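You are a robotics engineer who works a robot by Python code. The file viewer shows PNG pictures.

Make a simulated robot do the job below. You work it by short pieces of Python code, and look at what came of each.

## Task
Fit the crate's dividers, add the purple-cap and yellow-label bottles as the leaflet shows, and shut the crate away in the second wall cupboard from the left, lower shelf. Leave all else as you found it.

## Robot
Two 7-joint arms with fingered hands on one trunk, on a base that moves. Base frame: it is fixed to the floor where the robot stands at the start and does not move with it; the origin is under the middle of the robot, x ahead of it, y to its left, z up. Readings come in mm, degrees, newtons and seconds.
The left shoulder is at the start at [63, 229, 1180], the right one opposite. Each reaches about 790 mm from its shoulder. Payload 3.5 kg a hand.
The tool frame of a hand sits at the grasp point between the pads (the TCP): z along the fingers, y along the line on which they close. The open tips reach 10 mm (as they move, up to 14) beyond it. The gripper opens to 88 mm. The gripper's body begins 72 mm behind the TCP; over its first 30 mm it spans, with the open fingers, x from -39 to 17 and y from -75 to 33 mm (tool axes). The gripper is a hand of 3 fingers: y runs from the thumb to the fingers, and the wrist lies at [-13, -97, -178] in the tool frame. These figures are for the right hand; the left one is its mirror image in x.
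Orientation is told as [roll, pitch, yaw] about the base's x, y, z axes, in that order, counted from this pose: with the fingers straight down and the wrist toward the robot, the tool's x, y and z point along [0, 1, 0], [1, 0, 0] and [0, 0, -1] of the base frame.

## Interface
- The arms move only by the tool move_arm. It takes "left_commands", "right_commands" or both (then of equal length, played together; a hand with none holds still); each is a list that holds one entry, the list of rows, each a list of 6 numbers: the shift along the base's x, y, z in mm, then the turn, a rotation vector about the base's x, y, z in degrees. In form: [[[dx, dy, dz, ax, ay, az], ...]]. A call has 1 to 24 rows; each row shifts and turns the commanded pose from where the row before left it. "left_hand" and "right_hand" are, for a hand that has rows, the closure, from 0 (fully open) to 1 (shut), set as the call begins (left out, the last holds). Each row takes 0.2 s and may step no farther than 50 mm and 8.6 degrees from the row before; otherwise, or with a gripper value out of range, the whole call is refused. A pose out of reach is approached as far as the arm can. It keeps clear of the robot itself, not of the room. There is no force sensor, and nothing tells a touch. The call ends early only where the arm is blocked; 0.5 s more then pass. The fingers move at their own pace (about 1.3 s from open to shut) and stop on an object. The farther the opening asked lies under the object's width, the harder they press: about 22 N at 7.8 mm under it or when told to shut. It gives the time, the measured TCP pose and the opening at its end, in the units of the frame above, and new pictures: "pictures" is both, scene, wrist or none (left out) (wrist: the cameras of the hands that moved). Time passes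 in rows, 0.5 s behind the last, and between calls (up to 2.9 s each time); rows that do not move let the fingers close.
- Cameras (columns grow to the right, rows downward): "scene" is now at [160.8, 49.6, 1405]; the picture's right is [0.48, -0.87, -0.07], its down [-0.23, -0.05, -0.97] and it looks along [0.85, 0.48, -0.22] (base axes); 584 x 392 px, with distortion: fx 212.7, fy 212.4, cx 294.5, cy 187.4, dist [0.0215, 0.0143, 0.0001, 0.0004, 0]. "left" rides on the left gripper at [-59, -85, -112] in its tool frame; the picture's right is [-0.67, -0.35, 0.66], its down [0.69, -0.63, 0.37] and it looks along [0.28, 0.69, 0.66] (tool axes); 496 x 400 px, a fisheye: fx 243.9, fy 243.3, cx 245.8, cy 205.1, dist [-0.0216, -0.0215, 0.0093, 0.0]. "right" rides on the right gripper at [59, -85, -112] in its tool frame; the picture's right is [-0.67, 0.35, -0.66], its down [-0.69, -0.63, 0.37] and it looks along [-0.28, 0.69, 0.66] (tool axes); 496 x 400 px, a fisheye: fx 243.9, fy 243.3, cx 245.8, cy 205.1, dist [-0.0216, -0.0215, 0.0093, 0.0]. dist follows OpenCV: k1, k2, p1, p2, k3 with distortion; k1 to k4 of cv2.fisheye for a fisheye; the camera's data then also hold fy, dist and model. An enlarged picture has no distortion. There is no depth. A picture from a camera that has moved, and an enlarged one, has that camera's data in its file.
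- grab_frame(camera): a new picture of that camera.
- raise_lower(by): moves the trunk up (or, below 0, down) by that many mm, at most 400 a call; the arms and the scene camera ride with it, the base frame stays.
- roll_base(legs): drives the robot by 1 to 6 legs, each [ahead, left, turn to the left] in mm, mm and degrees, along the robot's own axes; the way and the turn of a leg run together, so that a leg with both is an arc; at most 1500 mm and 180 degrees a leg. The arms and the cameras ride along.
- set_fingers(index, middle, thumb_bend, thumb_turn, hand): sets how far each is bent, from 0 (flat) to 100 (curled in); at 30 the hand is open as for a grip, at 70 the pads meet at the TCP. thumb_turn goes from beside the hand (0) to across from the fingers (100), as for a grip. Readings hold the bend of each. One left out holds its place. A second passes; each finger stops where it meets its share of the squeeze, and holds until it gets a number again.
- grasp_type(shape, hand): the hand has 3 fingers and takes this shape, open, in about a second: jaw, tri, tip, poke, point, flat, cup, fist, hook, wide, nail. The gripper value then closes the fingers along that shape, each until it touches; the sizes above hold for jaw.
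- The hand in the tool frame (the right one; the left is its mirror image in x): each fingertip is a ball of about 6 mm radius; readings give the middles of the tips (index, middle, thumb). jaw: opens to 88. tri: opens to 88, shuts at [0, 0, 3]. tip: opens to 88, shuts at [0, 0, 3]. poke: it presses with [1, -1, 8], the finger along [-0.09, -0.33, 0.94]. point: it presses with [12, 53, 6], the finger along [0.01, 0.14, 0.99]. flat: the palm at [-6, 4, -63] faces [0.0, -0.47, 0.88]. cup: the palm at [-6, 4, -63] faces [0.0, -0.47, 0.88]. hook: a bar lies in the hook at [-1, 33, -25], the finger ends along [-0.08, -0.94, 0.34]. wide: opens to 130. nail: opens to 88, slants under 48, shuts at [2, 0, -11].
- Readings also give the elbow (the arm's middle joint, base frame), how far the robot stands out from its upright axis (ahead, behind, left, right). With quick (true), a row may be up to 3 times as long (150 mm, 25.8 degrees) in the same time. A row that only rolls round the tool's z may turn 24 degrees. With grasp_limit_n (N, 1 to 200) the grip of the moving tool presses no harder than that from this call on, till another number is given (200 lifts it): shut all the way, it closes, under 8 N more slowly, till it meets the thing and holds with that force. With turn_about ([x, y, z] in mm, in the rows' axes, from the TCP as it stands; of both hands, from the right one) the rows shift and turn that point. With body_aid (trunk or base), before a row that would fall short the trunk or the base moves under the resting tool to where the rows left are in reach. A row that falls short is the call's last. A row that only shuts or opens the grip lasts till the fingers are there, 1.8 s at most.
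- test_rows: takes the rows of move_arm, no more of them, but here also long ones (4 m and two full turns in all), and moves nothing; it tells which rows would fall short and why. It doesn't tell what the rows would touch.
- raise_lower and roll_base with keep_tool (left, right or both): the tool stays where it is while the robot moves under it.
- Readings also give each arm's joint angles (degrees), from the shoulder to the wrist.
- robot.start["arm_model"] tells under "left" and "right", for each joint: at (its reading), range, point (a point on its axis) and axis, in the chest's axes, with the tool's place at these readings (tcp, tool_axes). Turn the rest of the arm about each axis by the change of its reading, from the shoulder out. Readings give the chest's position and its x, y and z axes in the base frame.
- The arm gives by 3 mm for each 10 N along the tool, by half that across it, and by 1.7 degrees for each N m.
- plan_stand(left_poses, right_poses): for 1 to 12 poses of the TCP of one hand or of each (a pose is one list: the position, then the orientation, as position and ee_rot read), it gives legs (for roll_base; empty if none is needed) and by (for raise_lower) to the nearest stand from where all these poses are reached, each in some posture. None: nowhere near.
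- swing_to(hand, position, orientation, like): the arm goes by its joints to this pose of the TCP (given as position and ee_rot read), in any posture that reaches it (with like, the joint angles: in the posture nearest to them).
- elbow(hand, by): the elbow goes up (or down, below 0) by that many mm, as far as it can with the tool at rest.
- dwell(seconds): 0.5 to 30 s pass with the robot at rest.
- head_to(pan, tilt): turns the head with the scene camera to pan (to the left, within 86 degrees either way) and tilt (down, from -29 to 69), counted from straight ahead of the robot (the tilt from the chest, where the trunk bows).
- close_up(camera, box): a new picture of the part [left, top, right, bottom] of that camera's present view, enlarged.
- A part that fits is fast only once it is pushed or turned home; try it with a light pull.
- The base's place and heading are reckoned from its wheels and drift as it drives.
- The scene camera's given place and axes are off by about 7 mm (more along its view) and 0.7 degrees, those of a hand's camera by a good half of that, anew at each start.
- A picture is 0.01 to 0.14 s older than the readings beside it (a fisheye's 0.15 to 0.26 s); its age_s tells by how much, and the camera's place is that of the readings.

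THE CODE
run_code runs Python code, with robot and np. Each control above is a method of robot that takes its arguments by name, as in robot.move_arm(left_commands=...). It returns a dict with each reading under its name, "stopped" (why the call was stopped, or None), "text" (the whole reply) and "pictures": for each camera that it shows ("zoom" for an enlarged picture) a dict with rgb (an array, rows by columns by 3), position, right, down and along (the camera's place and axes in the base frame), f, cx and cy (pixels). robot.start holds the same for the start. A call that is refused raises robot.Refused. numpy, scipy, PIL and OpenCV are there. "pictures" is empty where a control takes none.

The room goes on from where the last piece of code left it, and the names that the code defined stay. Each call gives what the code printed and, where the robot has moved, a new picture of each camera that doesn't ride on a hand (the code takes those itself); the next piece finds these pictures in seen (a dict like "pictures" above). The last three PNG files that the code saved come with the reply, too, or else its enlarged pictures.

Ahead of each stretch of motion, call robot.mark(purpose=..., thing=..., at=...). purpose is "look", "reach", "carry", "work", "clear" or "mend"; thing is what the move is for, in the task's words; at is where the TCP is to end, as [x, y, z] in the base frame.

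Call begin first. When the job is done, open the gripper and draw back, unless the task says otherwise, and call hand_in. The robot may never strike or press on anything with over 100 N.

Request:
begin()

```text
The code runs in /workdir/runs/start0.
t: 0.0
left_position: [329.5, 436.4, 1416.1]
left_ee_rot: [0.1, 0.1, 0.0]
left_finger_gap: 87.5
left_shape: jaw
left_bend: [30.0, 30.0, 30.0, 97.0]
left_fingertips: [[-5.3, 49.7, 1.7], [9.0, 49.3, 3.2], [-0.4, -50.3, 0.6]]
left_joint angles: [163.4, 23.3, 90.3, 75.3, -65.6, -133.7, -20.1]
left_elbow: [186.5, 204.3, 1456.4]
right_position: [471.6, 11.6, 1318.6]
right_ee_rot: [-0.1, 0.0, -0.1]
right_finger_gap: 87.7
right_shape: jaw
right_bend: [30.0, 30.0, 30.0, 97.0]
right_fingertips: [[4.9, 49.3, 2.5], [-9.2, 51.0, 3.0], [-0.2, -49.3, 0.9]]
right_joint angles: [145.1, 41.3, -84.9, 76.0, -112.7, 110.4, -149.9]
right_elbow: [263.8, -252.3, 1405.5]
trunk travel left (down, up): [-225.0, 230.0]
robot x, y, heading: [1.3, -1.4, -0.2]
stands out: [536.0, 255.0, 505.0, 316.0]
chest position: [15.6, 0.9, 1147.6]
chest axes: [[0.9898, -0.0001, -0.1423], [0.0, 1.0, -0.0007], [0.1423, 0.0007, 0.9898]]
head pan, tilt: [29.0, 5.8]
at 0 s; pictures: scene
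```

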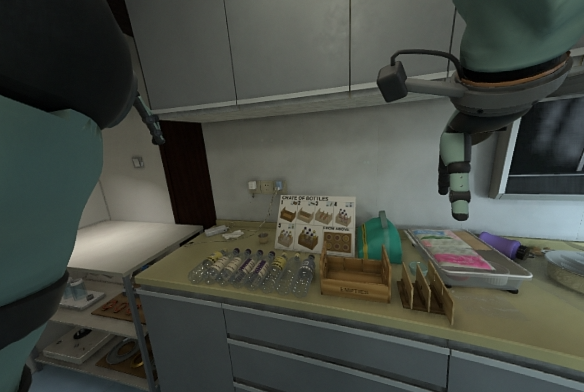

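```python
import numpy as np, json
from PIL import Image
print({k:(v if k not in('pictures','arm_model','text') else None) for k,v in robot.start.items()})
print(robot.start['arm_model'])
p=robot.start['pictures']['scene']
print({k:v for k,v in p.items() if k!='rgb'})
r=robot.close_up(camera='scene',box=[268,185,368,262])
Image.fromarray(r['pictures']['zoom']['rgb']).save('a.png')
print(r['text'])
r=robot.close_up(camera='scene',box=[180,235,325,310])
Image.fromarray(r['pictures']['zoom']['rgb']).save('b.png')
r=robot.close_up(camera='scene',box=[310,235,470,335])
Image.fromarray(r['pictures']['zoom']['rgb']).save('c.png')
```

```text
{'stopped': None, 'text': None, 't': 0.0, 'left_position': [329.5, 436.4, 1416.1], 'left_ee_rot': [0.1, 0.1, 0.0], 'left_finger_gap': 87.5, 'left_shape': 'jaw', 'left_bend': [30.0, 30.0, 30.0, 97.0], 'left_fingertips': [[-5.3, 49.7, 1.7], [9.0, 49.3, 3.2], [-0.4, -50.3, 0.6]], 'left_joint angles': [163.4, 23.3, 90.3, 75.3, -65.6, -133.7, -20.1], 'left_elbow': [186.5, 204.3, 1456.4], 'right_position': [471.6, 11.6, 1318.6], 'right_ee_rot': [-0.1, 0.0, -0.1], 'right_finger_gap': 87.7, 'right_shape': 'jaw', 'right_bend': [30.0, 30.0, 30.0, 97.0], 'right_fingertips': [[4.9, 49.3, 2.5], [-9.2, 51.0, 3.0], [-0.2, -49.3, 0.9]], 'right_joint angles': [145.1, 41.3, -84.9, 76.0, -112.7, 110.4, -149.9], 'right_elbow': [263.8, -252.3, 1405.5], 'trunk travel left (down, up)': [-225.0, 230.0], 'robot x, y, heading': [1.3, -1.4, -0.2], 'stands out': [536.0, 255.0, 505.0, 316.0], 'chest position': [15.6, 0.9, 1147.6], 'chest axes': [[0.9898, -0.0001, -0.1423], [0.0, 1.0, -0.0007], [0.1423, 0.0007, 0.9898]], 'head pan, tilt': [29.0, 5.8], 'pictures': None, 'arm_model': None}
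{'left': {'at': [163.41, 23.29, 90.27, 75.32, -65.65, -133.75, -20.09], 'range': [[-66.0, 170.0], [-23.0, 147.0], [-147.0, 147.0], [2.0, 144.0], [-164.0, 164.0], [-164.0, 164.0], [-172.0, 172.0]], 'point': [[36.9, 172.2, 1.0], [42.5, 228.0, 38.3], [67.9, 211.7, 123.5], [126.5, 201.9, 327.8], [138.7, 272.2, 391.8], [147.6, 447.7, 475.1], [186.6, 447.7, 436.4]], 'axis': [[0.0009, -0.9551, -0.2962], [-0.9591, -0.0847, 0.2702], [-0.2815, 0.1808, -0.9424], [-0.9592, -0.0801, 0.2711], [-0.0457, -0.9025, -0.4283], [-0.1453, -0.8139, 0.5626], [-0.7099, -0.001, 0.7043]], 'slides': [False, False, False, False, False, False, False], 'tcp': [268.9, 435.2, 313.0], 'tool_axes': [[-0.0003, 1.0, 0.0011], [0.9897, 0.0002, 0.1431], [0.1431, 0.0011, -0.9897]]}, 'right': {'at': [145.05, 41.3, -84.86, 76.01, -112.74, 110.36, -149.91], 'range': [[-66.0, 170.0], [-23.0, 147.0], [-147.0, 147.0], [2.0, 144.0], [-164.0, 164.0], [-164.0, 164.0], [-172.0, 172.0]], 'point': [[36.9, -173.8, 0.8], [48.3, -230.6, 35.4], [95.3, -245.9, 111.0], [209.7, -253.3, 290.2], [248.8, -181.5, 340.3], [303.3, -4.2, 398.5], [342.4, -4.1, 359.8]], 'axis': [[-0.0007, -0.9556, 0.2948], [0.8211, -0.1688, -0.5453], [0.5207, -0.1698, 0.8367], [-0.8387, 0.0812, 0.5385], [0.2805, 0.912, 0.2994], [0.0483, 0.7501, -0.6596], [0.7094, 0.0014, -0.7048]], 'slides': [False, False, False, False, False, False, False], 'tcp': [424.6, 8.8, 236.3], 'tool_axes': [[-0.0008, 1.0, 0.0013], [0.9898, 0.0006, 0.1424], [0.1424, 0.0014, -0.9898]]}}
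{'position': array([ 160.8,   49.6, 1405. ]), 'right': array([ 0.4806, -0.8743, -0.0684]), 'down': array([-0.2293, -0.05  , -0.9721]), 'along': array([ 0.8464,  0.4829, -0.2245]), 'f': 212.7, 'cx': 294.5, 'cy': 187.4, 'fy': 212.4, 'dist': array([0.0215, 0.0143, 0.0001, 0.0004, 0.    ]), 'model': 'radial', 'age_s': 0.019}
5.10 times; it has an f, cx and cy of its own
at 0 s; pictures: a.png, b.png, c.png
```

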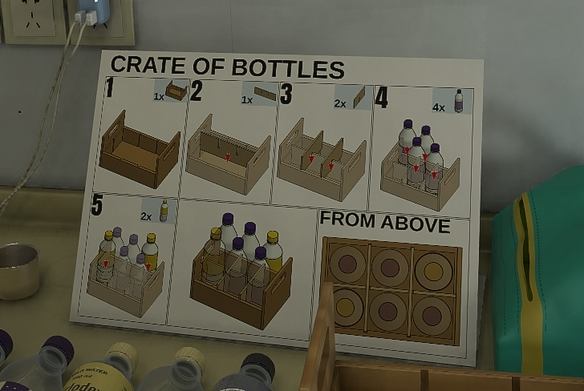

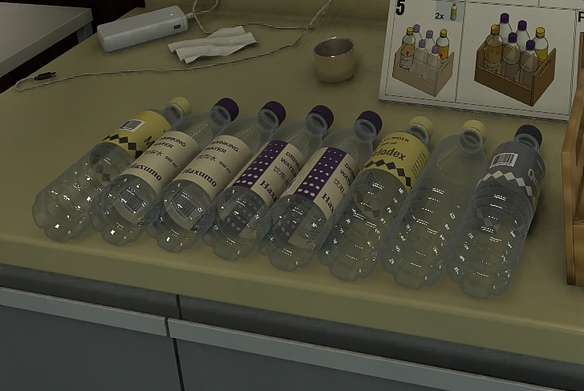

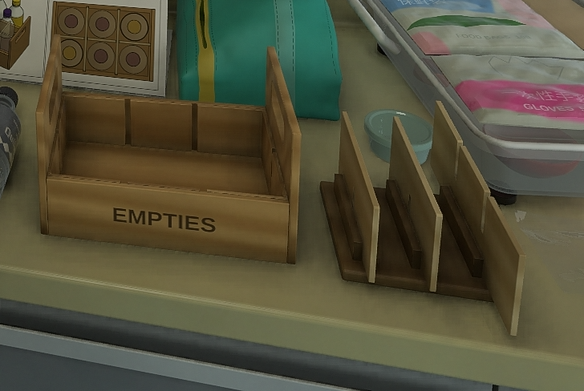

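```python
def zoom(box,name,cam='scene',up=2):
    r=robot.close_up(camera=cam,box=box)
    z=r['pictures']['zoom']
    im=Image.fromarray(z['rgb'])
    im=im.resize((im.width*up,im.height*up),Image.LANCZOS)
    im.save(name)
    return z
z1=zoom([280,195,325,225],'a.png')
z2=zoom([315,195,360,225],'b.png')
z3=zoom([295,220,360,260],'c.png')
```

```text
at 0 s; pictures: a.png, b.png, c.png
```

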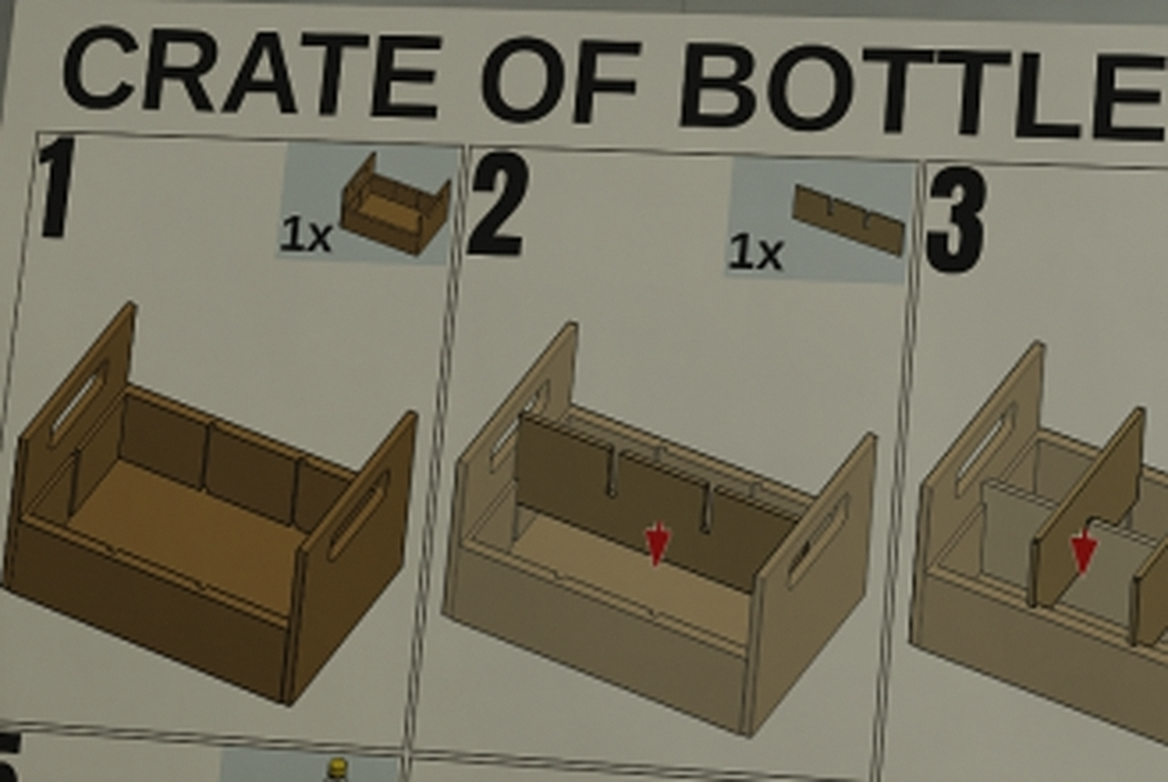

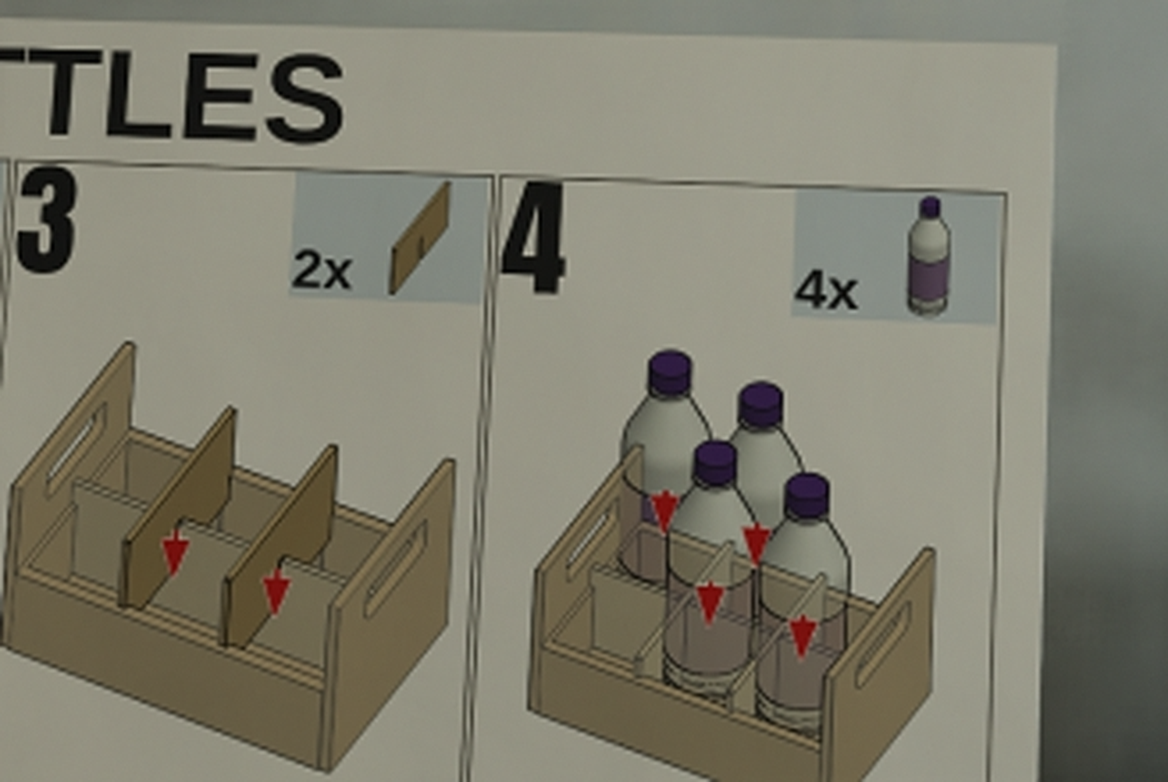

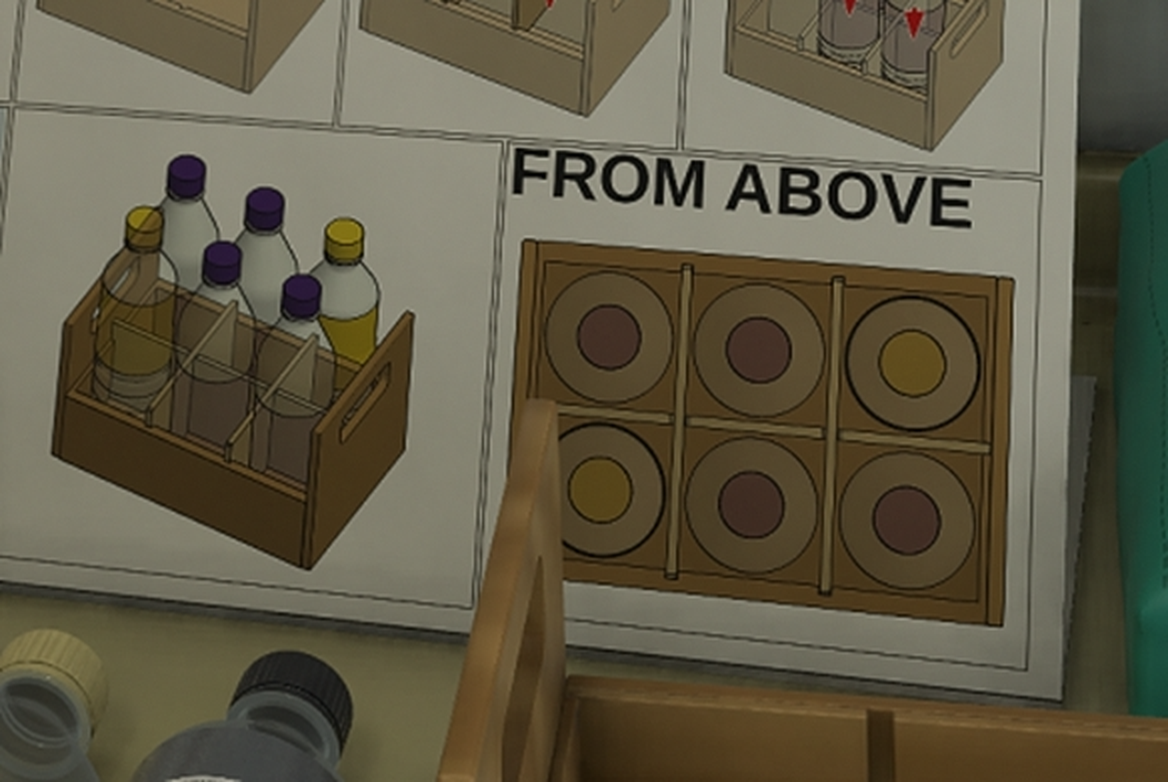

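```python
import cv2
def ray(p,u,v):
    f=p['f'];fy=p.get('fy',f) or f
    K=np.array([[f,0,p['cx']],[0,fy,p['cy']],[0,0,1.]])
    d=p.get('dist',None); m=p.get('model',None)
    pt=np.array([[[u,v]]],float)
    if d is None or len(d)==0 or not np.any(d):
        if m=='fisheye':
            x,y=cv2.fisheye.undistortPoints(pt,K,np.zeros(4))[0,0]
        else:
            x,y=(u-p['cx'])/f,(v-p['cy'])/fy
    elif m=='fisheye' or len(d)==4:
        x,y=cv2.fisheye.undistortPoints(pt,K,np.array(d,float))[0,0]
    else:
        x,y=cv2.undistortPoints(pt,K,np.array(d,float))[0,0]
    r=x*np.array(p['right'])+y*np.array(p['down'])+np.array(p['along'])
    return np.array(p['position'],float),r/np.linalg.norm(r)
def onz(p,u,v,z):
    o,r=ray(p,u,v); return o+r*(z-o[2])/r[2]
def proj(p,X):
    X=np.atleast_2d(np.array(X,float))-p['position']
    c=np.stack([X@p['right'],X@p['down'],X@p['along']],1)
    f=p['f'];fy=p.get('fy',f) or f
    K=np.array([[f,0,p['cx']],[0,fy,p['cy']],[0,0,1.]])
    d=p.get('dist',None)
    if d is None or not np.any(d):
        return np.stack([c[:,0]/c[:,2]*f+p['cx'],c[:,1]/c[:,2]*fy+p['cy']],1)
    if len(d)==4:
        rr=np.hypot(c[:,0],c[:,1]); th=np.arctan2(rr,c[:,2])
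        td=th*(1+d[0]*th**2+d[1]*th**4+d[2]*th**6+d[3]*th**8)
        s=td/np.maximum(rr,1e-9)
        return np.stack([c[:,0]*s*f+p['cx'],c[:,1]*s*fy+p['cy']],1)
    return cv2.projectPoints(c,np.zeros(3),np.zeros(3),K,np.array(d,float))[0][:,0]
def tri(obs):
    A=np.zeros((3,3));b=np.zeros(3);R=[]
    for p,u,v in obs:
        o,r=ray(p,u,v);M=np.eye(3)-np.outer(r,r);A+=M;b+=M@o;R.append((o,M))
    X=np.linalg.solve(A,b)
    return X,[round(float(np.linalg.norm(M@(X-o))),1) for o,M in R]
def save(p,name,up=2):
    im=Image.fromarray(p['rgb']); im.resize((im.width*up,im.height*up),Image.LANCZOS).save(name)
np.set_printoptions(precision=1,suppress=True,linewidth=160)
S0=robot.grab_frame(camera='scene')['pictures']['scene']
L0=robot.grab_frame(camera='left')['pictures']['left']
R0=robot.grab_frame(camera='right')['pictures']['right']
save(S0,'a.png');save(L0,'b.png');save(R0,'c.png')
print({k:v for k,v in z1.items() if k!='rgb'})
print({k:v for k,v in L0.items() if k!='rgb'})
print({k:v for k,v in R0.items() if k!='rgb'})
```

```text
{'position': array([ 160.8,   49.6, 1405. ]), 'right': array([ 0.5, -0.9, -0.1]), 'down': array([-0.2, -0.1, -1. ]), 'along': array([ 0.8,  0.5, -0.2]), 'f': 2760.6, 'cx': 188.2, 'cy': -98.0, 'age_s': 0.019}
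{'position': array([ 244.9,  377.3, 1527.9]), 'right': array([-0.3, -0.7, -0.7]), 'down': array([-0.6,  0.7, -0.4]), 'along': array([ 0.7,  0.3, -0.7]), 'f': 243.9, 'cx': 245.8, 'cy': 205.1, 'fy': 243.3, 'dist': array([-0., -0.,  0.,  0.]), 'model': 'fisheye', 'age_s': 0.223}
{'position': array([ 387.1,   72.2, 1431.5]), 'right': array([ 0.4, -0.7,  0.7]), 'down': array([-0.6, -0.7, -0.4]), 'along': array([ 0.7, -0.3, -0.7]), 'f': 243.9, 'cx': 245.8, 'cy': 205.1, 'fy': 243.3, 'dist': array([-0., -0.,  0.,  0.]), 'model': 'fisheye', 'age_s': 0.211}
at 0 s; pictures: a.png, b.png, c.png
```

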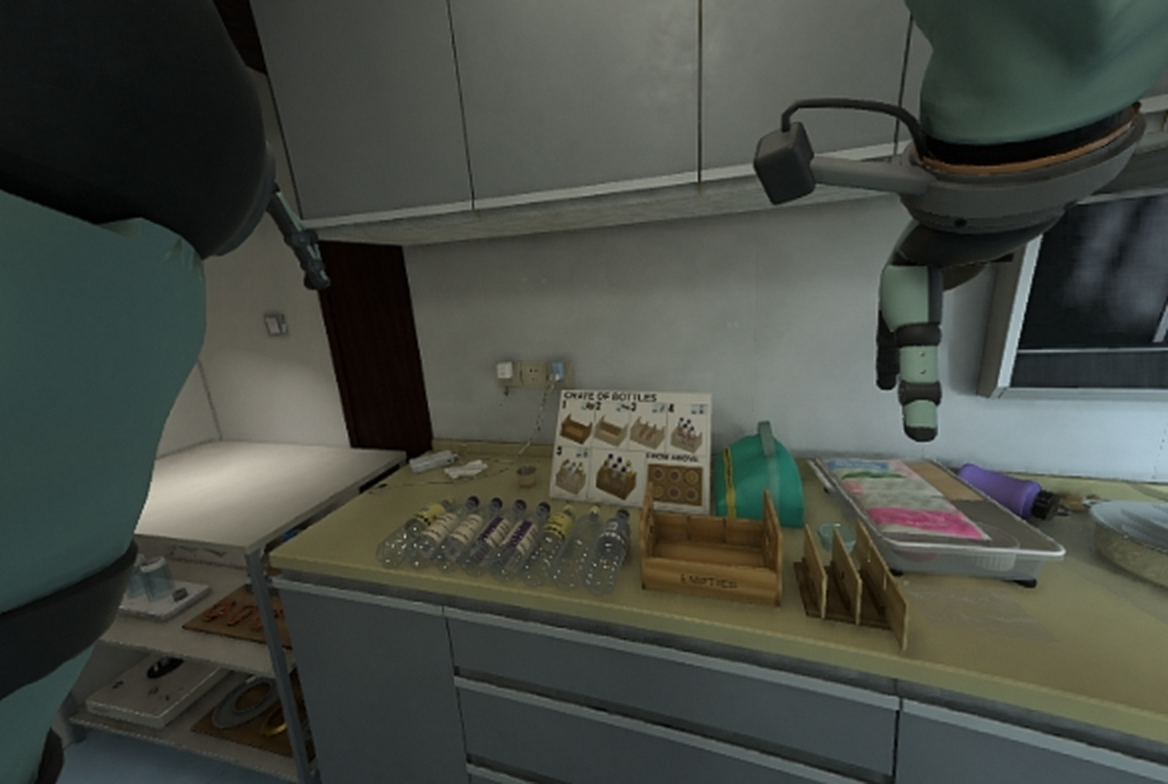

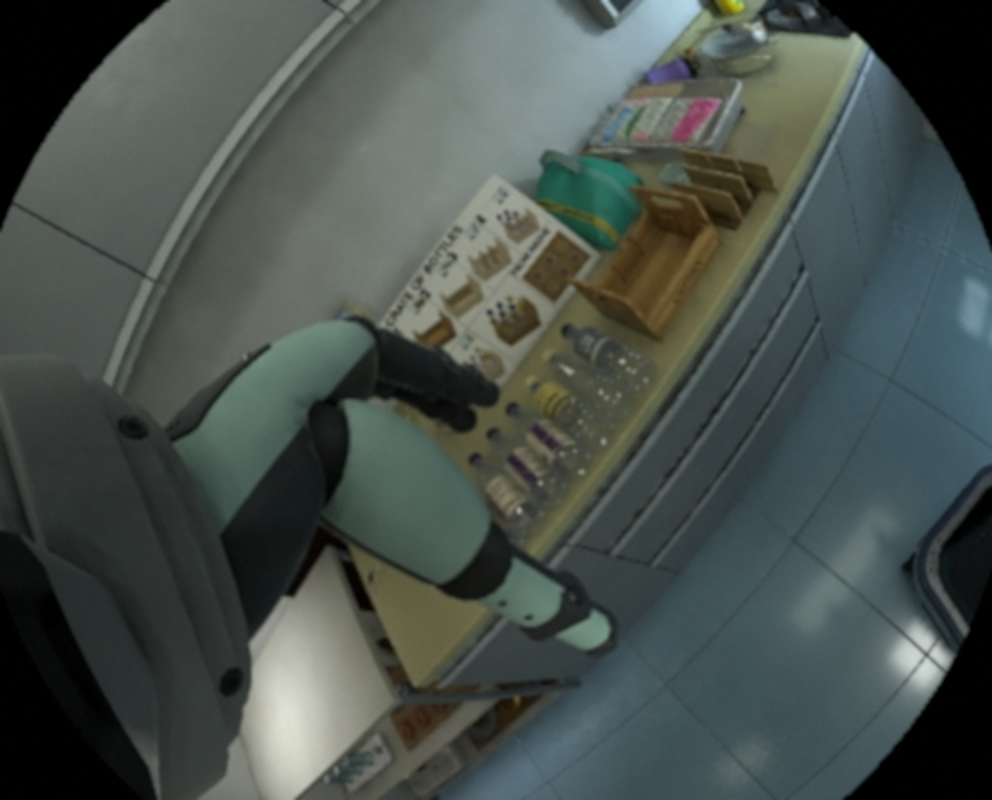

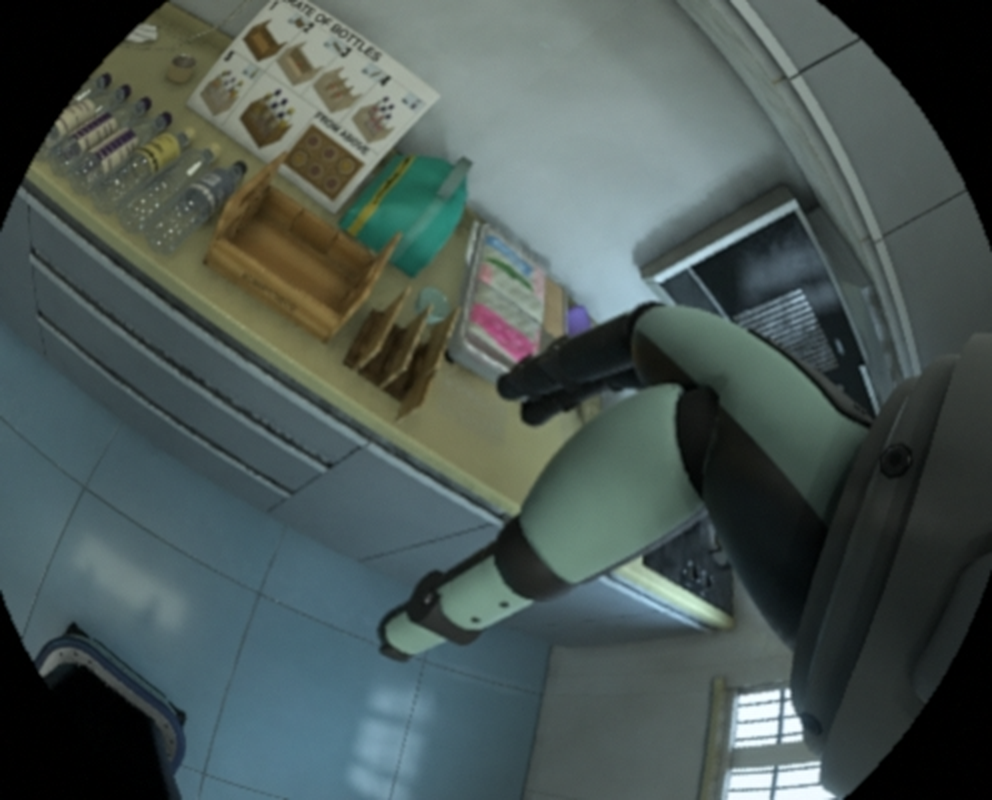

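```python
def h(U,V,s=2): return ((U+.5)/s-.5,(V+.5)/s-.5)
def T(*o): return tri([(p,*h(U,V)) for p,U,V in o])
print('leaf',T((S0,711,394),(L0,497,175),(R0,440,97)))
print('crate FR',T((S0,779,605),(L0,720,245),(R0,327,341)))
print('crate FL',T((S0,642,589),(L0,658,338),(R0,206,262)))
print('long div',T((S0,903,651),(L0,776,191),(R0,399,419)))
print('counter corner',T((S0,270,556),(L0,418,685)))
print('cab gap',T((S0,700,182),(L0,150,280)))
print('cab gap2',T((S0,896,157),(L0,345,12),(R0,790,78)))
print('black cap',T((S0,624,514),(L0,568,329),(R0,240,166)))
print('crate BL top',T((S0,649,484),(L0,573,281),(R0,281,155)))
print('crate BR top',T((S0,768,489),(L0,634,188),(R0,400,233)))
```

```text
leaf (array([1176.4,  297.3, 1103.2]), [6.3, 6.9, 5.2])
crate FR (array([850.7, 107.1, 835.7]), [4.2, 4.8, 7.5])
crate FL (array([788.7, 328.4, 841.3]), [5.4, 3.4, 4.6])
long div (array([832.2, -57.6, 843.1]), [5.7, 5.2, 10.5])
counter corner (array([ 543.8, 1107.9,  850.6]), [1.9, 1.9])
cab gap (array([-418.2,  -42.6, 1401.5]), [113.9, 113.9])
cab gap2 (array([1582. ,   15.7, 1622.3]), [84.2, 172.8, 89.5])
black cap (array([932.7, 433.2, 885.2]), [6.3, 3.6, 6.8])
crate BL top (array([911.3, 360.2, 980.5]), [4.7, 5.9, 5.7])
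crate BR top (array([979.4, 145.3, 978.7]), [8.3, 7.8, 9.5])
at 0 s; pictures: none, as the robot has not moved
```

```python
print('gap1',T((S0,472,208),(L0,150,280)))
print('gap2',T((S0,700,182),(L0,345,12)))
print('gap3',T((S0,896,157),(R0,790,78)))
for U,V in [(270,556),(500,606),(800,665),(1160,742)]:
    print(onz(S0,*h(U,V),845))
for U,V in [(433,447),(550,452),(1100,490)]:
    print(onz(S0,*h(U,V),845))
z4=zoom([120,0,360,140],'a.png')
z5=zoom([300,0,500,120],'b.png')
z6=zoom([200,80,270,125],'c.png')
```

```text
gap1 (array([ 873.7,  710. , 1557.4]), [3.4, 3.4])
gap2 (array([ 992.6,  267.5, 1554.9]), [2.9, 2.9])
gap3 (array([1323.7,  -41.5, 1603.7]), [7.5, 7.5])
[ 545.6 1118.7  845. ]
[636.1 537.  845. ]
[732.9  65.9 845. ]
[ 817.9 -273.4  845. ]
[1135.5 1276.5  845. ]
[1243.   839.4  845. ]
[1517.3 -482.1  845. ]
at 0 s; pictures: a.png, b.png, c.png
```

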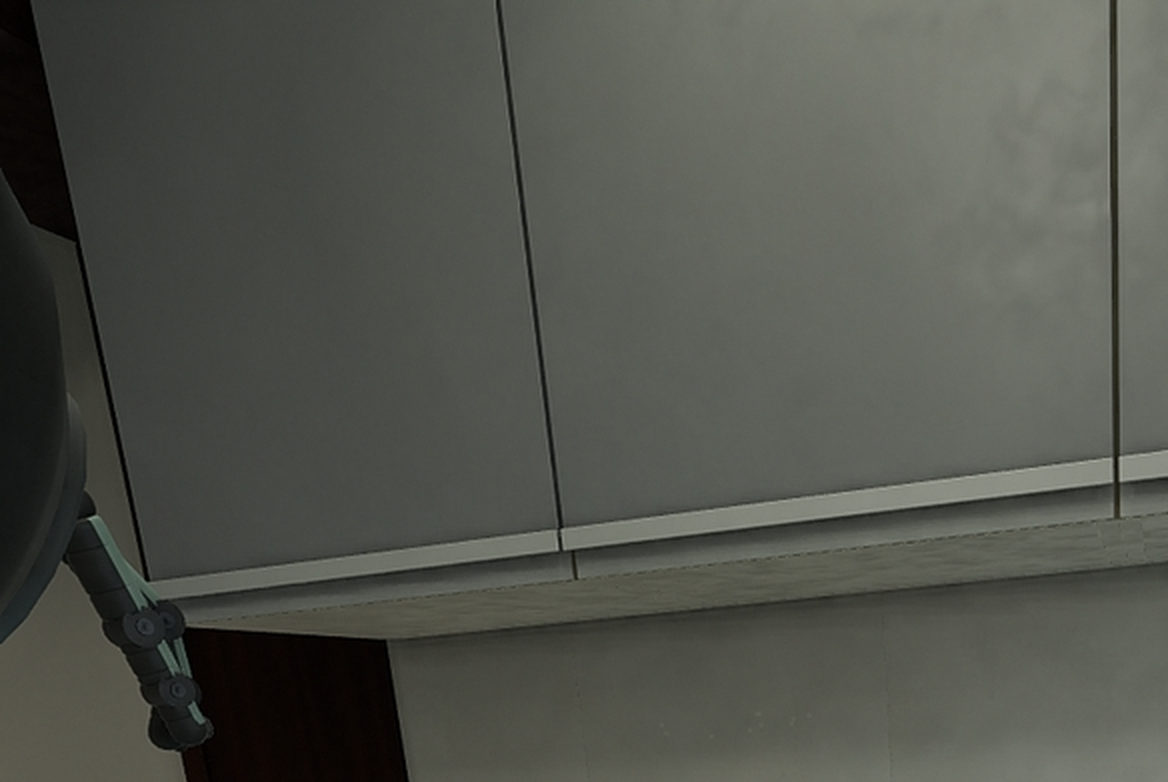

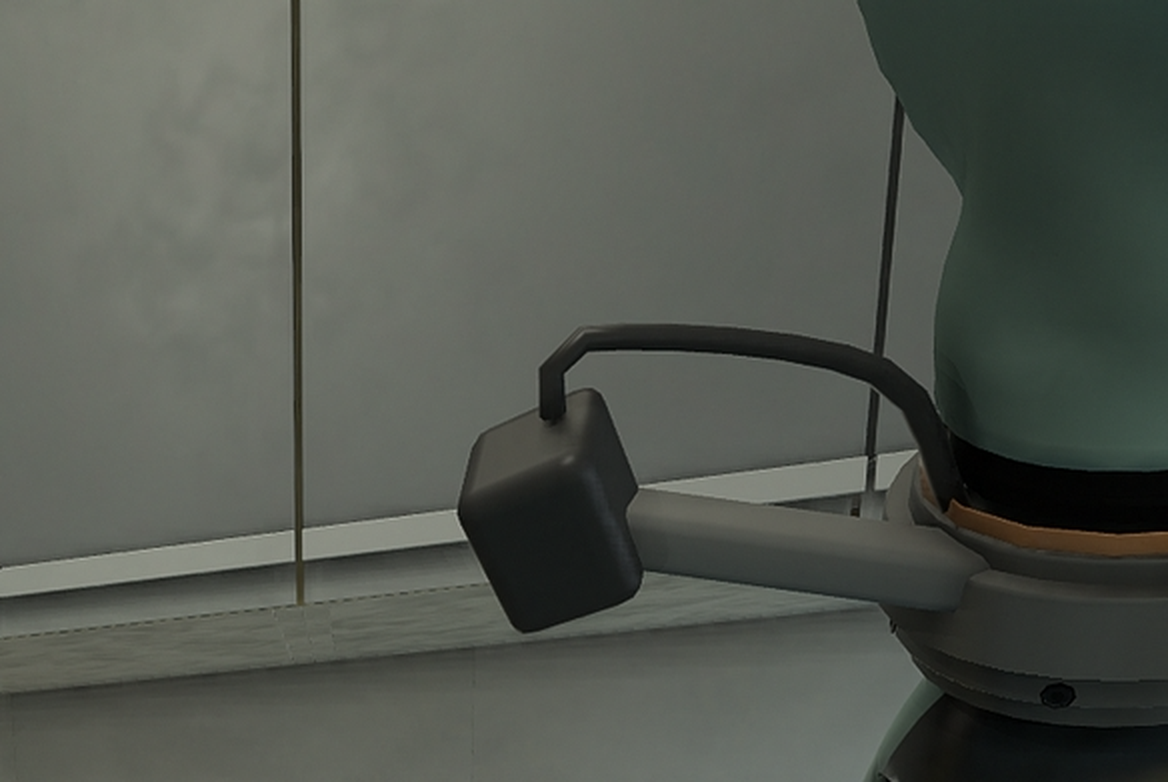

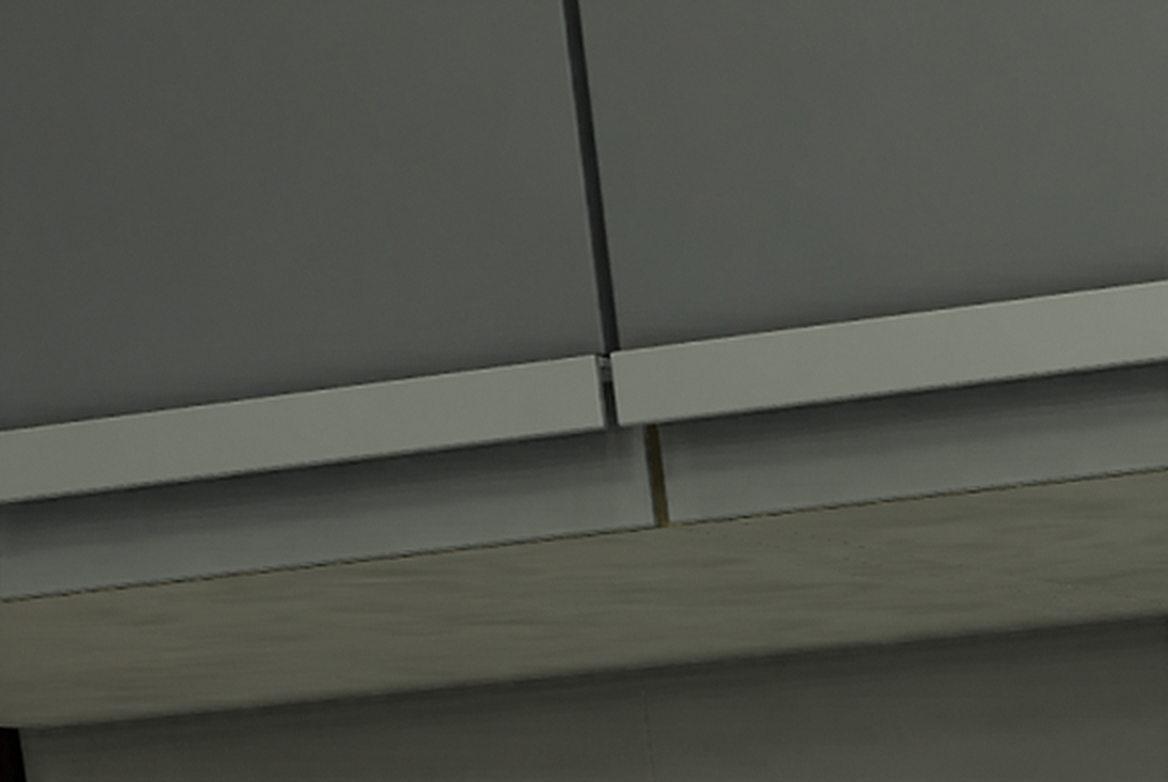

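```python
from PIL import ImageOps
def zoomc(box,name,cam='scene',up=2):
    z=robot.close_up(camera=cam,box=box)['pictures']['zoom']
    im=ImageOps.autocontrast(Image.fromarray(z['rgb']),cutoff=1)
    im.resize((im.width*up,im.height*up),Image.LANCZOS).save(name); return z
zoomc([205,90,295,130],'a.png')
zoomc([310,75,400,115],'b.png')
zoomc([140,95,230,135],'c.png')
th=np.radians(15.0);Uh=np.array([np.cos(th),np.sin(th),0]);Vh=np.array([-np.sin(th),np.cos(th),0])
def onplane(p,u,v,n,d):
    o,r=ray(p,u,v); return o+r*(d-o@n)/(r@n)
d=np.array([873.7,710,0])@Uh
for U,V in [(303,228),(472,208),(700,182),(896,157)]:
    X=onplane(S0,*h(U,V),Uh,d); print(X,X@Uh,X@Vh)
```

```text
[ 763.1 1122.9 1556.8] 1027.6909164515487 887.134790282816
[ 874.1  708.5 1560.3] 1027.6909164515487 458.0875632291255
[ 992.5  266.5 1557.7] 1027.6909164515484 0.5300769108256805
[1070.7  -25.1 1555.6] 1027.690916451549 -301.34123153478197
at 0 s; pictures: a.png, b.png, c.png
```

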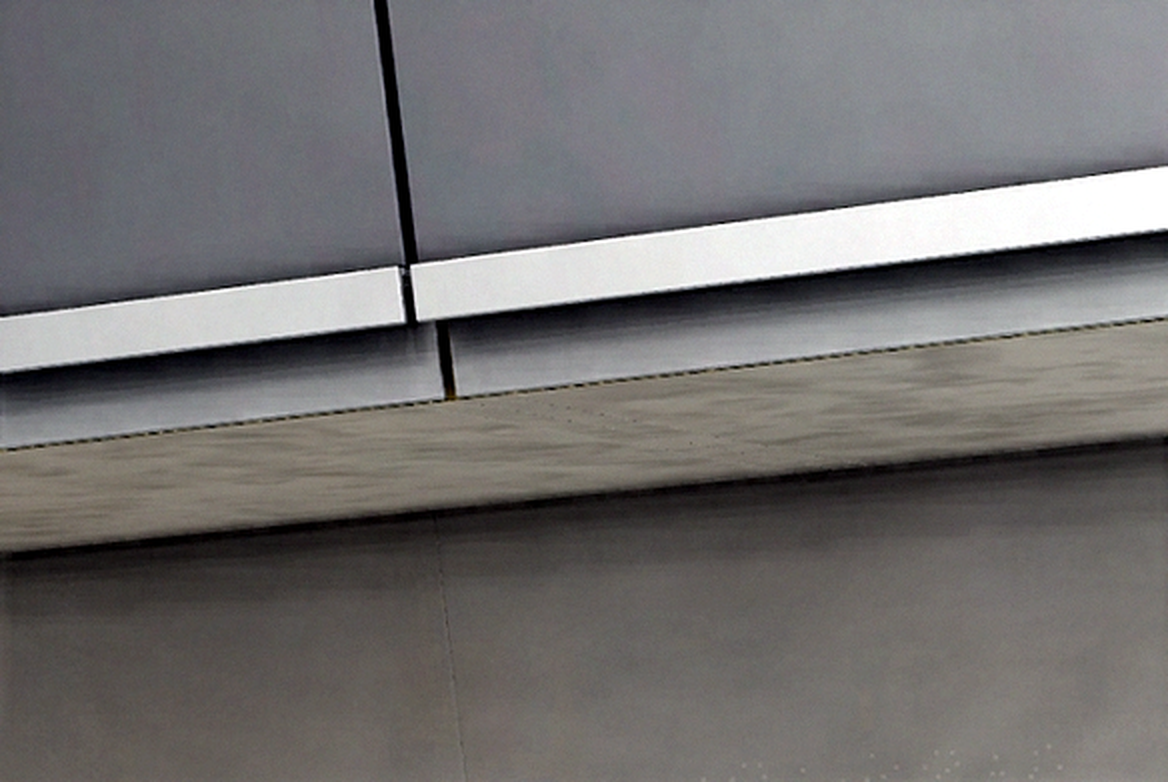

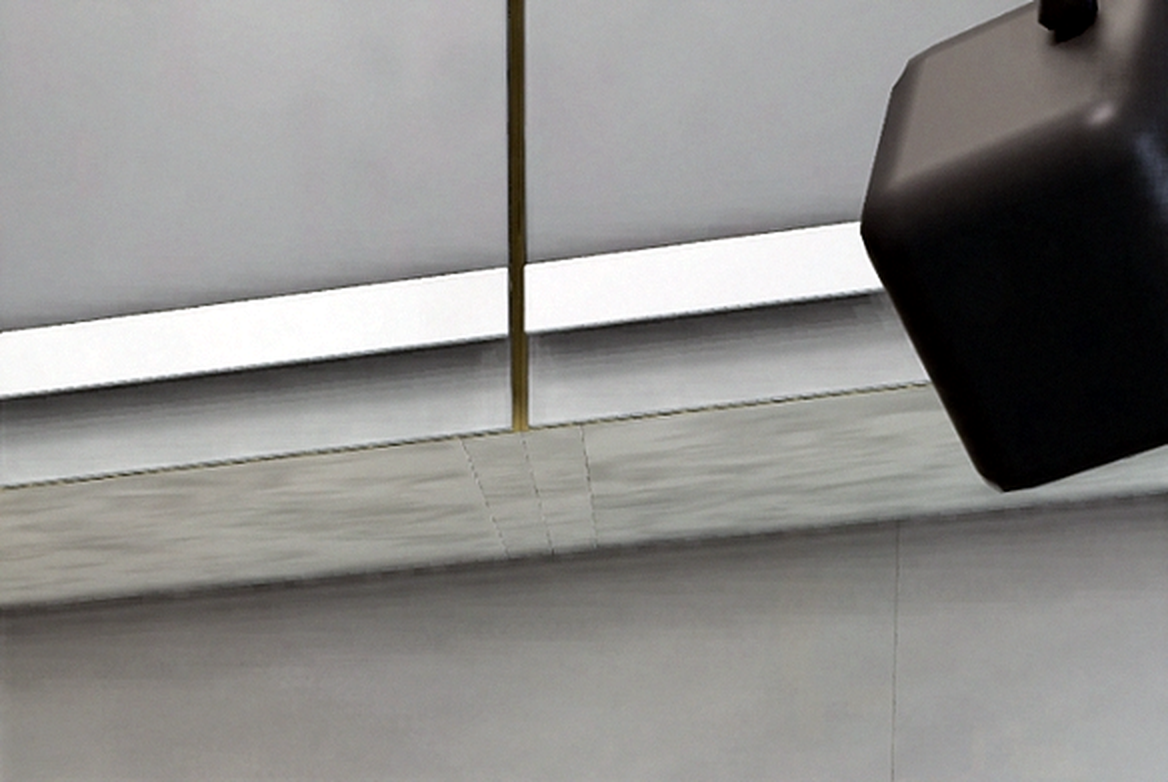

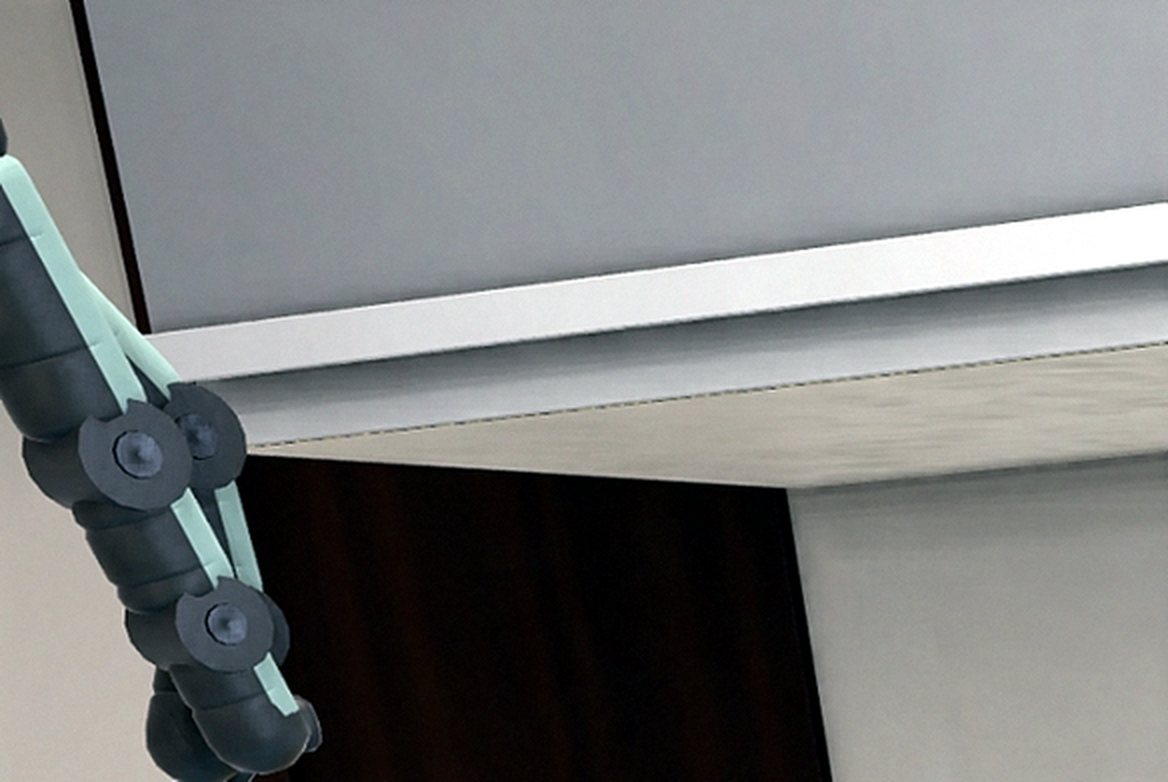

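```python
Zc0=zoom([314,238,398,306],'a.png')
Zd0=zoom([390,255,465,330],'b.png')
Zb0=zoom([183,240,283,300],'c.png')
Zb1=robot.close_up(camera='scene',box=[240,240,330,302])['pictures']['zoom']
for z in (Zc0,Zd0,Zb0): print(z['rgb'].shape,z['f'],z['cx'],z['cy'],z['along'].round(4).tolist())
```

```text
(391, 584, 3) 1232.9 -61.8 -291.3 [0.8464, 0.4829, -0.2245]
(391, 584, 3) 1126.3 -396.9 -350.3 [0.8464, 0.4829, -0.2245]
(391, 584, 3) 1253.6 651.5 -288.2 [0.8464, 0.4829, -0.2245]
at 0 s; pictures: a.png, b.png, c.png
```

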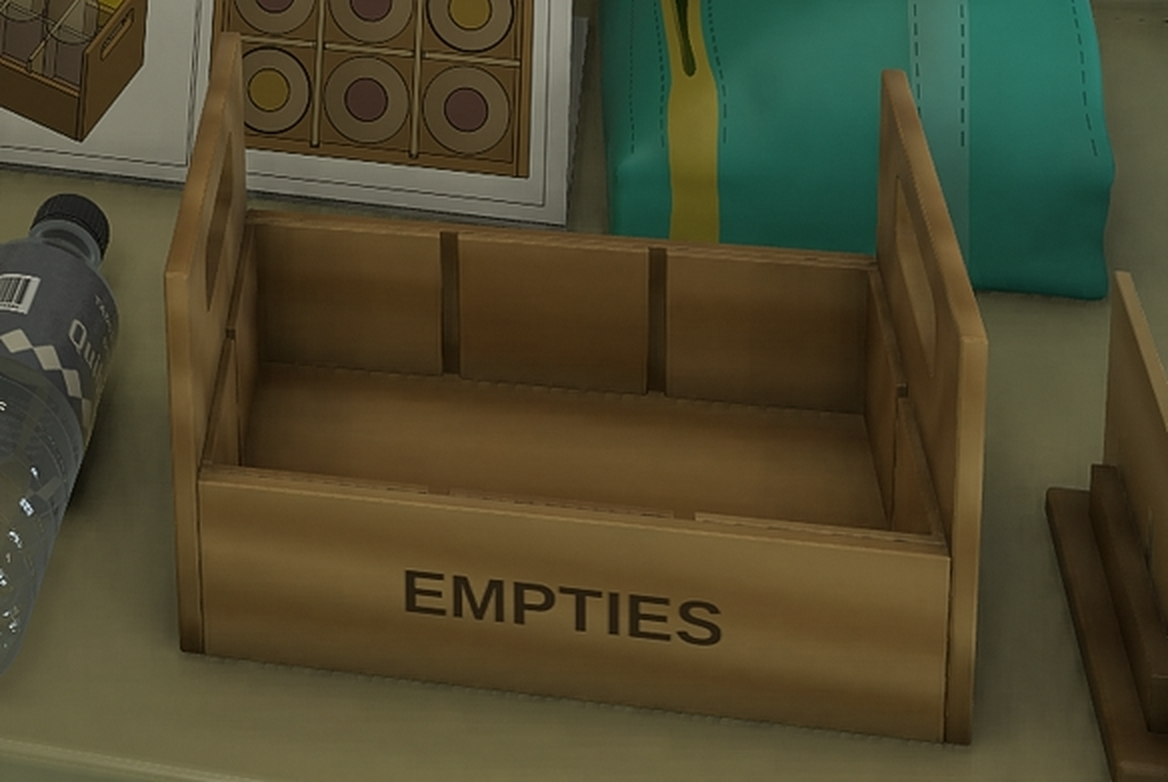

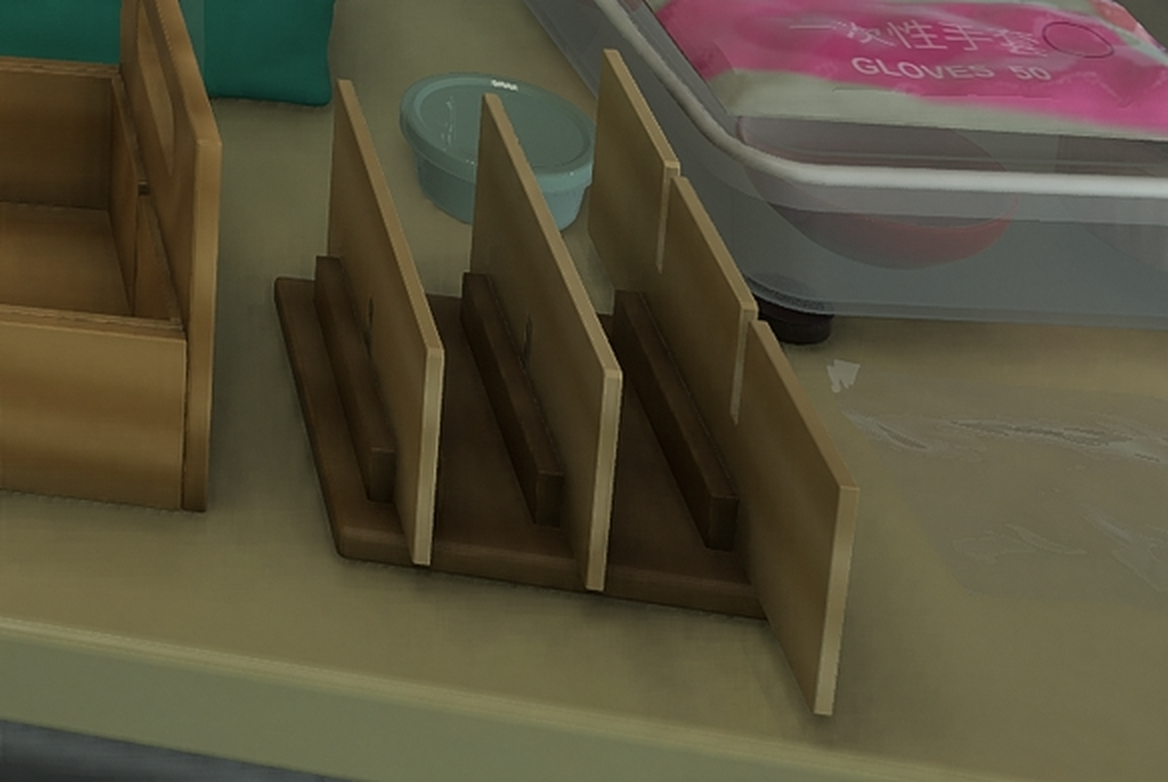

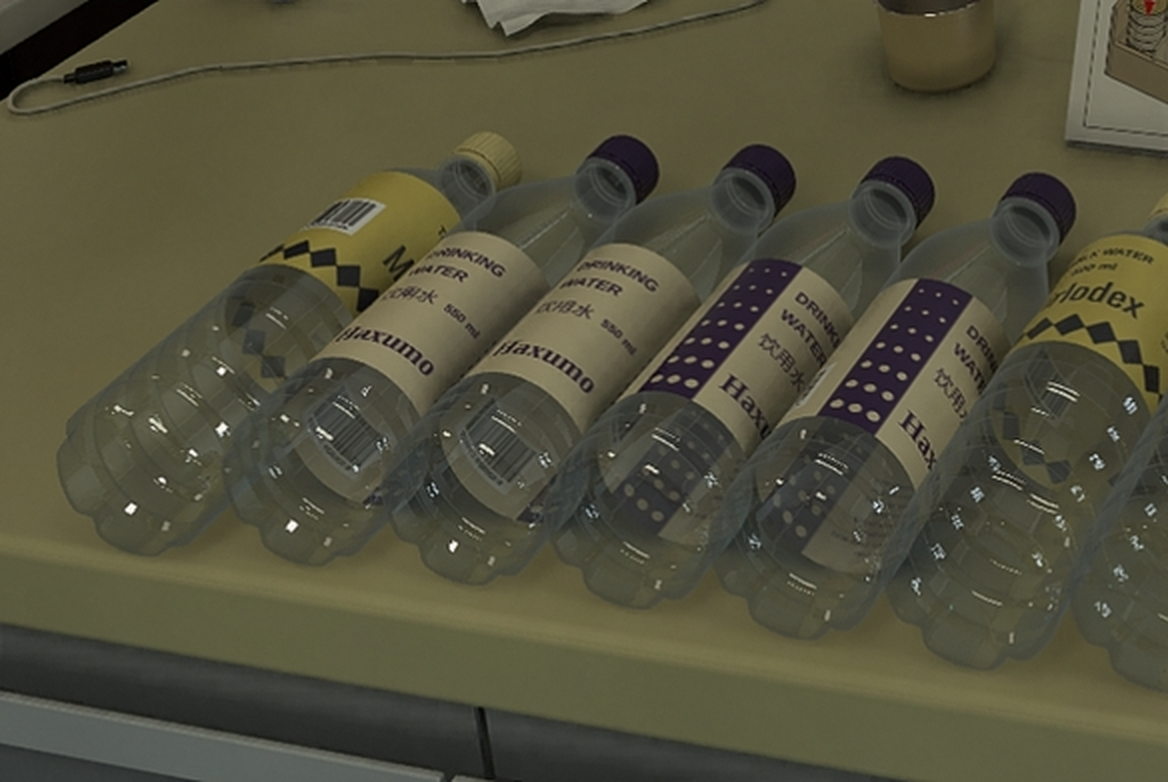

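```python
from scipy.spatial.transform import Rotation as Rot, Slerp
from scipy.optimize import least_squares
AM=robot.start['arm_model']
R0T=np.array([[0,1,0],[1,0,0],[0,0,-1.]]).T
def rpy2R(r): return Rot.from_euler('xyz',r,degrees=True).as_matrix()@R0T
def R2rpy(R): return Rot.from_matrix(R@R0T.T).as_euler('xyz',degrees=True)
def rv(v): return Rot.from_rotvec(np.array(v,float),degrees=True).as_matrix()
def fk(side,q,full=False):
    m=AM[side];R=np.eye(3);t=np.zeros(3);pts=[]
    for i in range(7):
        a=np.array(m['axis'][i]);a=a/np.linalg.norm(a);p=np.array(m['point'][i])
        pts.append(R@p+t)
        Ri=rv(a*(q[i]-m['at'][i]))
        t=R@(p-Ri@p)+t;R=R@Ri
    P=R@np.array(m['tcp'])+t;Rt=R@np.array(m['tool_axes']).T
    return (P,Rt,pts) if full else (P,Rt)
st=robot.start
C=np.array(st['chest position']);CR=np.array(st['chest axes']).T
for s in('left','right'):
    P,Rt,pts=fk(s,st[s+'_joint angles'],True)
    print(C+CR@P,R2rpy(CR@Rt),[ (C+CR@p).round(0).tolist() for p in pts])
    print(np.linalg.norm(pts[3]-pts[1]),np.linalg.norm(pts[5]-pts[3]))
def uv(X): X=np.array(X);return np.array([X@Uh,X@Vh,X[2]])
print('base',onz(R0,*h(75,628),60),onz(R0,*h(183,715),60),onz(L0,*h(905,568),60))
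print('caps')
for U,V in [(490,158),(625,165),(760,175),(900,187),(1040,203)]: print(uv(onz(Zb0,*h(U,V),877)))
print('bottoms')
for U,V in [(125,480),(295,490),(465,510),(635,530),(805,560),(975,590)]: print(uv(onz(Zb0,*h(U,V),877)))
print('edge')
for U,V in [(0,545),(1168,700)]: print(uv(onz(Zb0,*h(U,V),845)))
for U,V in [(0,622),(1168,770)]: print(uv(onz(Zd0,*h(U,V),845)))
print('crate')
for U,V in [(181,651),(970,744)]: print(uv(onz(Zc0,*h(U,V),845)))
print('div')
for U,V in [(422,563),(596,589),(824,714)]: print(uv(onz(Zd0,*h(U,V),853)))
```

```text
[ 326.7  436.3 1418.9] [ 0.  -0.1 -0. ] [[52.0, 173.0, 1143.0], [63.0, 229.0, 1179.0], [100.0, 213.0, 1260.0], [188.0, 203.0, 1454.0], [209.0, 273.0, 1515.0], [230.0, 449.0, 1596.0], [263.0, 449.0, 1553.0]]
302.56810583261995 287.33280435945136
[ 469.3    9.8 1321.2] [ 0.  0. -0.] [[52.0, -173.0, 1143.0], [68.0, -230.0, 1176.0], [126.0, -245.0, 1244.0], [264.0, -252.0, 1405.0], [310.0, -180.0, 1449.0], [372.0, -3.0, 1499.0], [406.0, -3.0, 1455.0]]
302.47030968134936 287.2989052144875
base [205.9 180.6  60. ] [ 209.6 -176.9   60. ] [201.2 174.7  60. ]
caps
[1032.2  619.   877. ]
[1034.   555.3  877. ]
[1033.5  492.   877. ]
[1031.7  427.9  877. ]
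[1027.   364.8  877. ]
bottoms
[810.4 627.1 877. ]
[814.6 561.6 877. ]
[813.8 494.9 877. ]
[813.1 430.8 877. ]
[807.8 367.1 877. ]
[802.7 306.4 877. ]
edge
[809.4 685.3 845. ]
[802.4 245.3 845. ]
[775.7 -53.4 845. ]
[ 775.9 -352.8  845. ]
crate
[833.8 110.2 845. ]
[ 832.1 -120.6  845. ]
div
[ 811.2 -177.9  853. ]
[ 808.8 -224.3  853. ]
[ 771.6 -269.3  853. ]
at 0 s; pictures: none, as the robot has not moved
```

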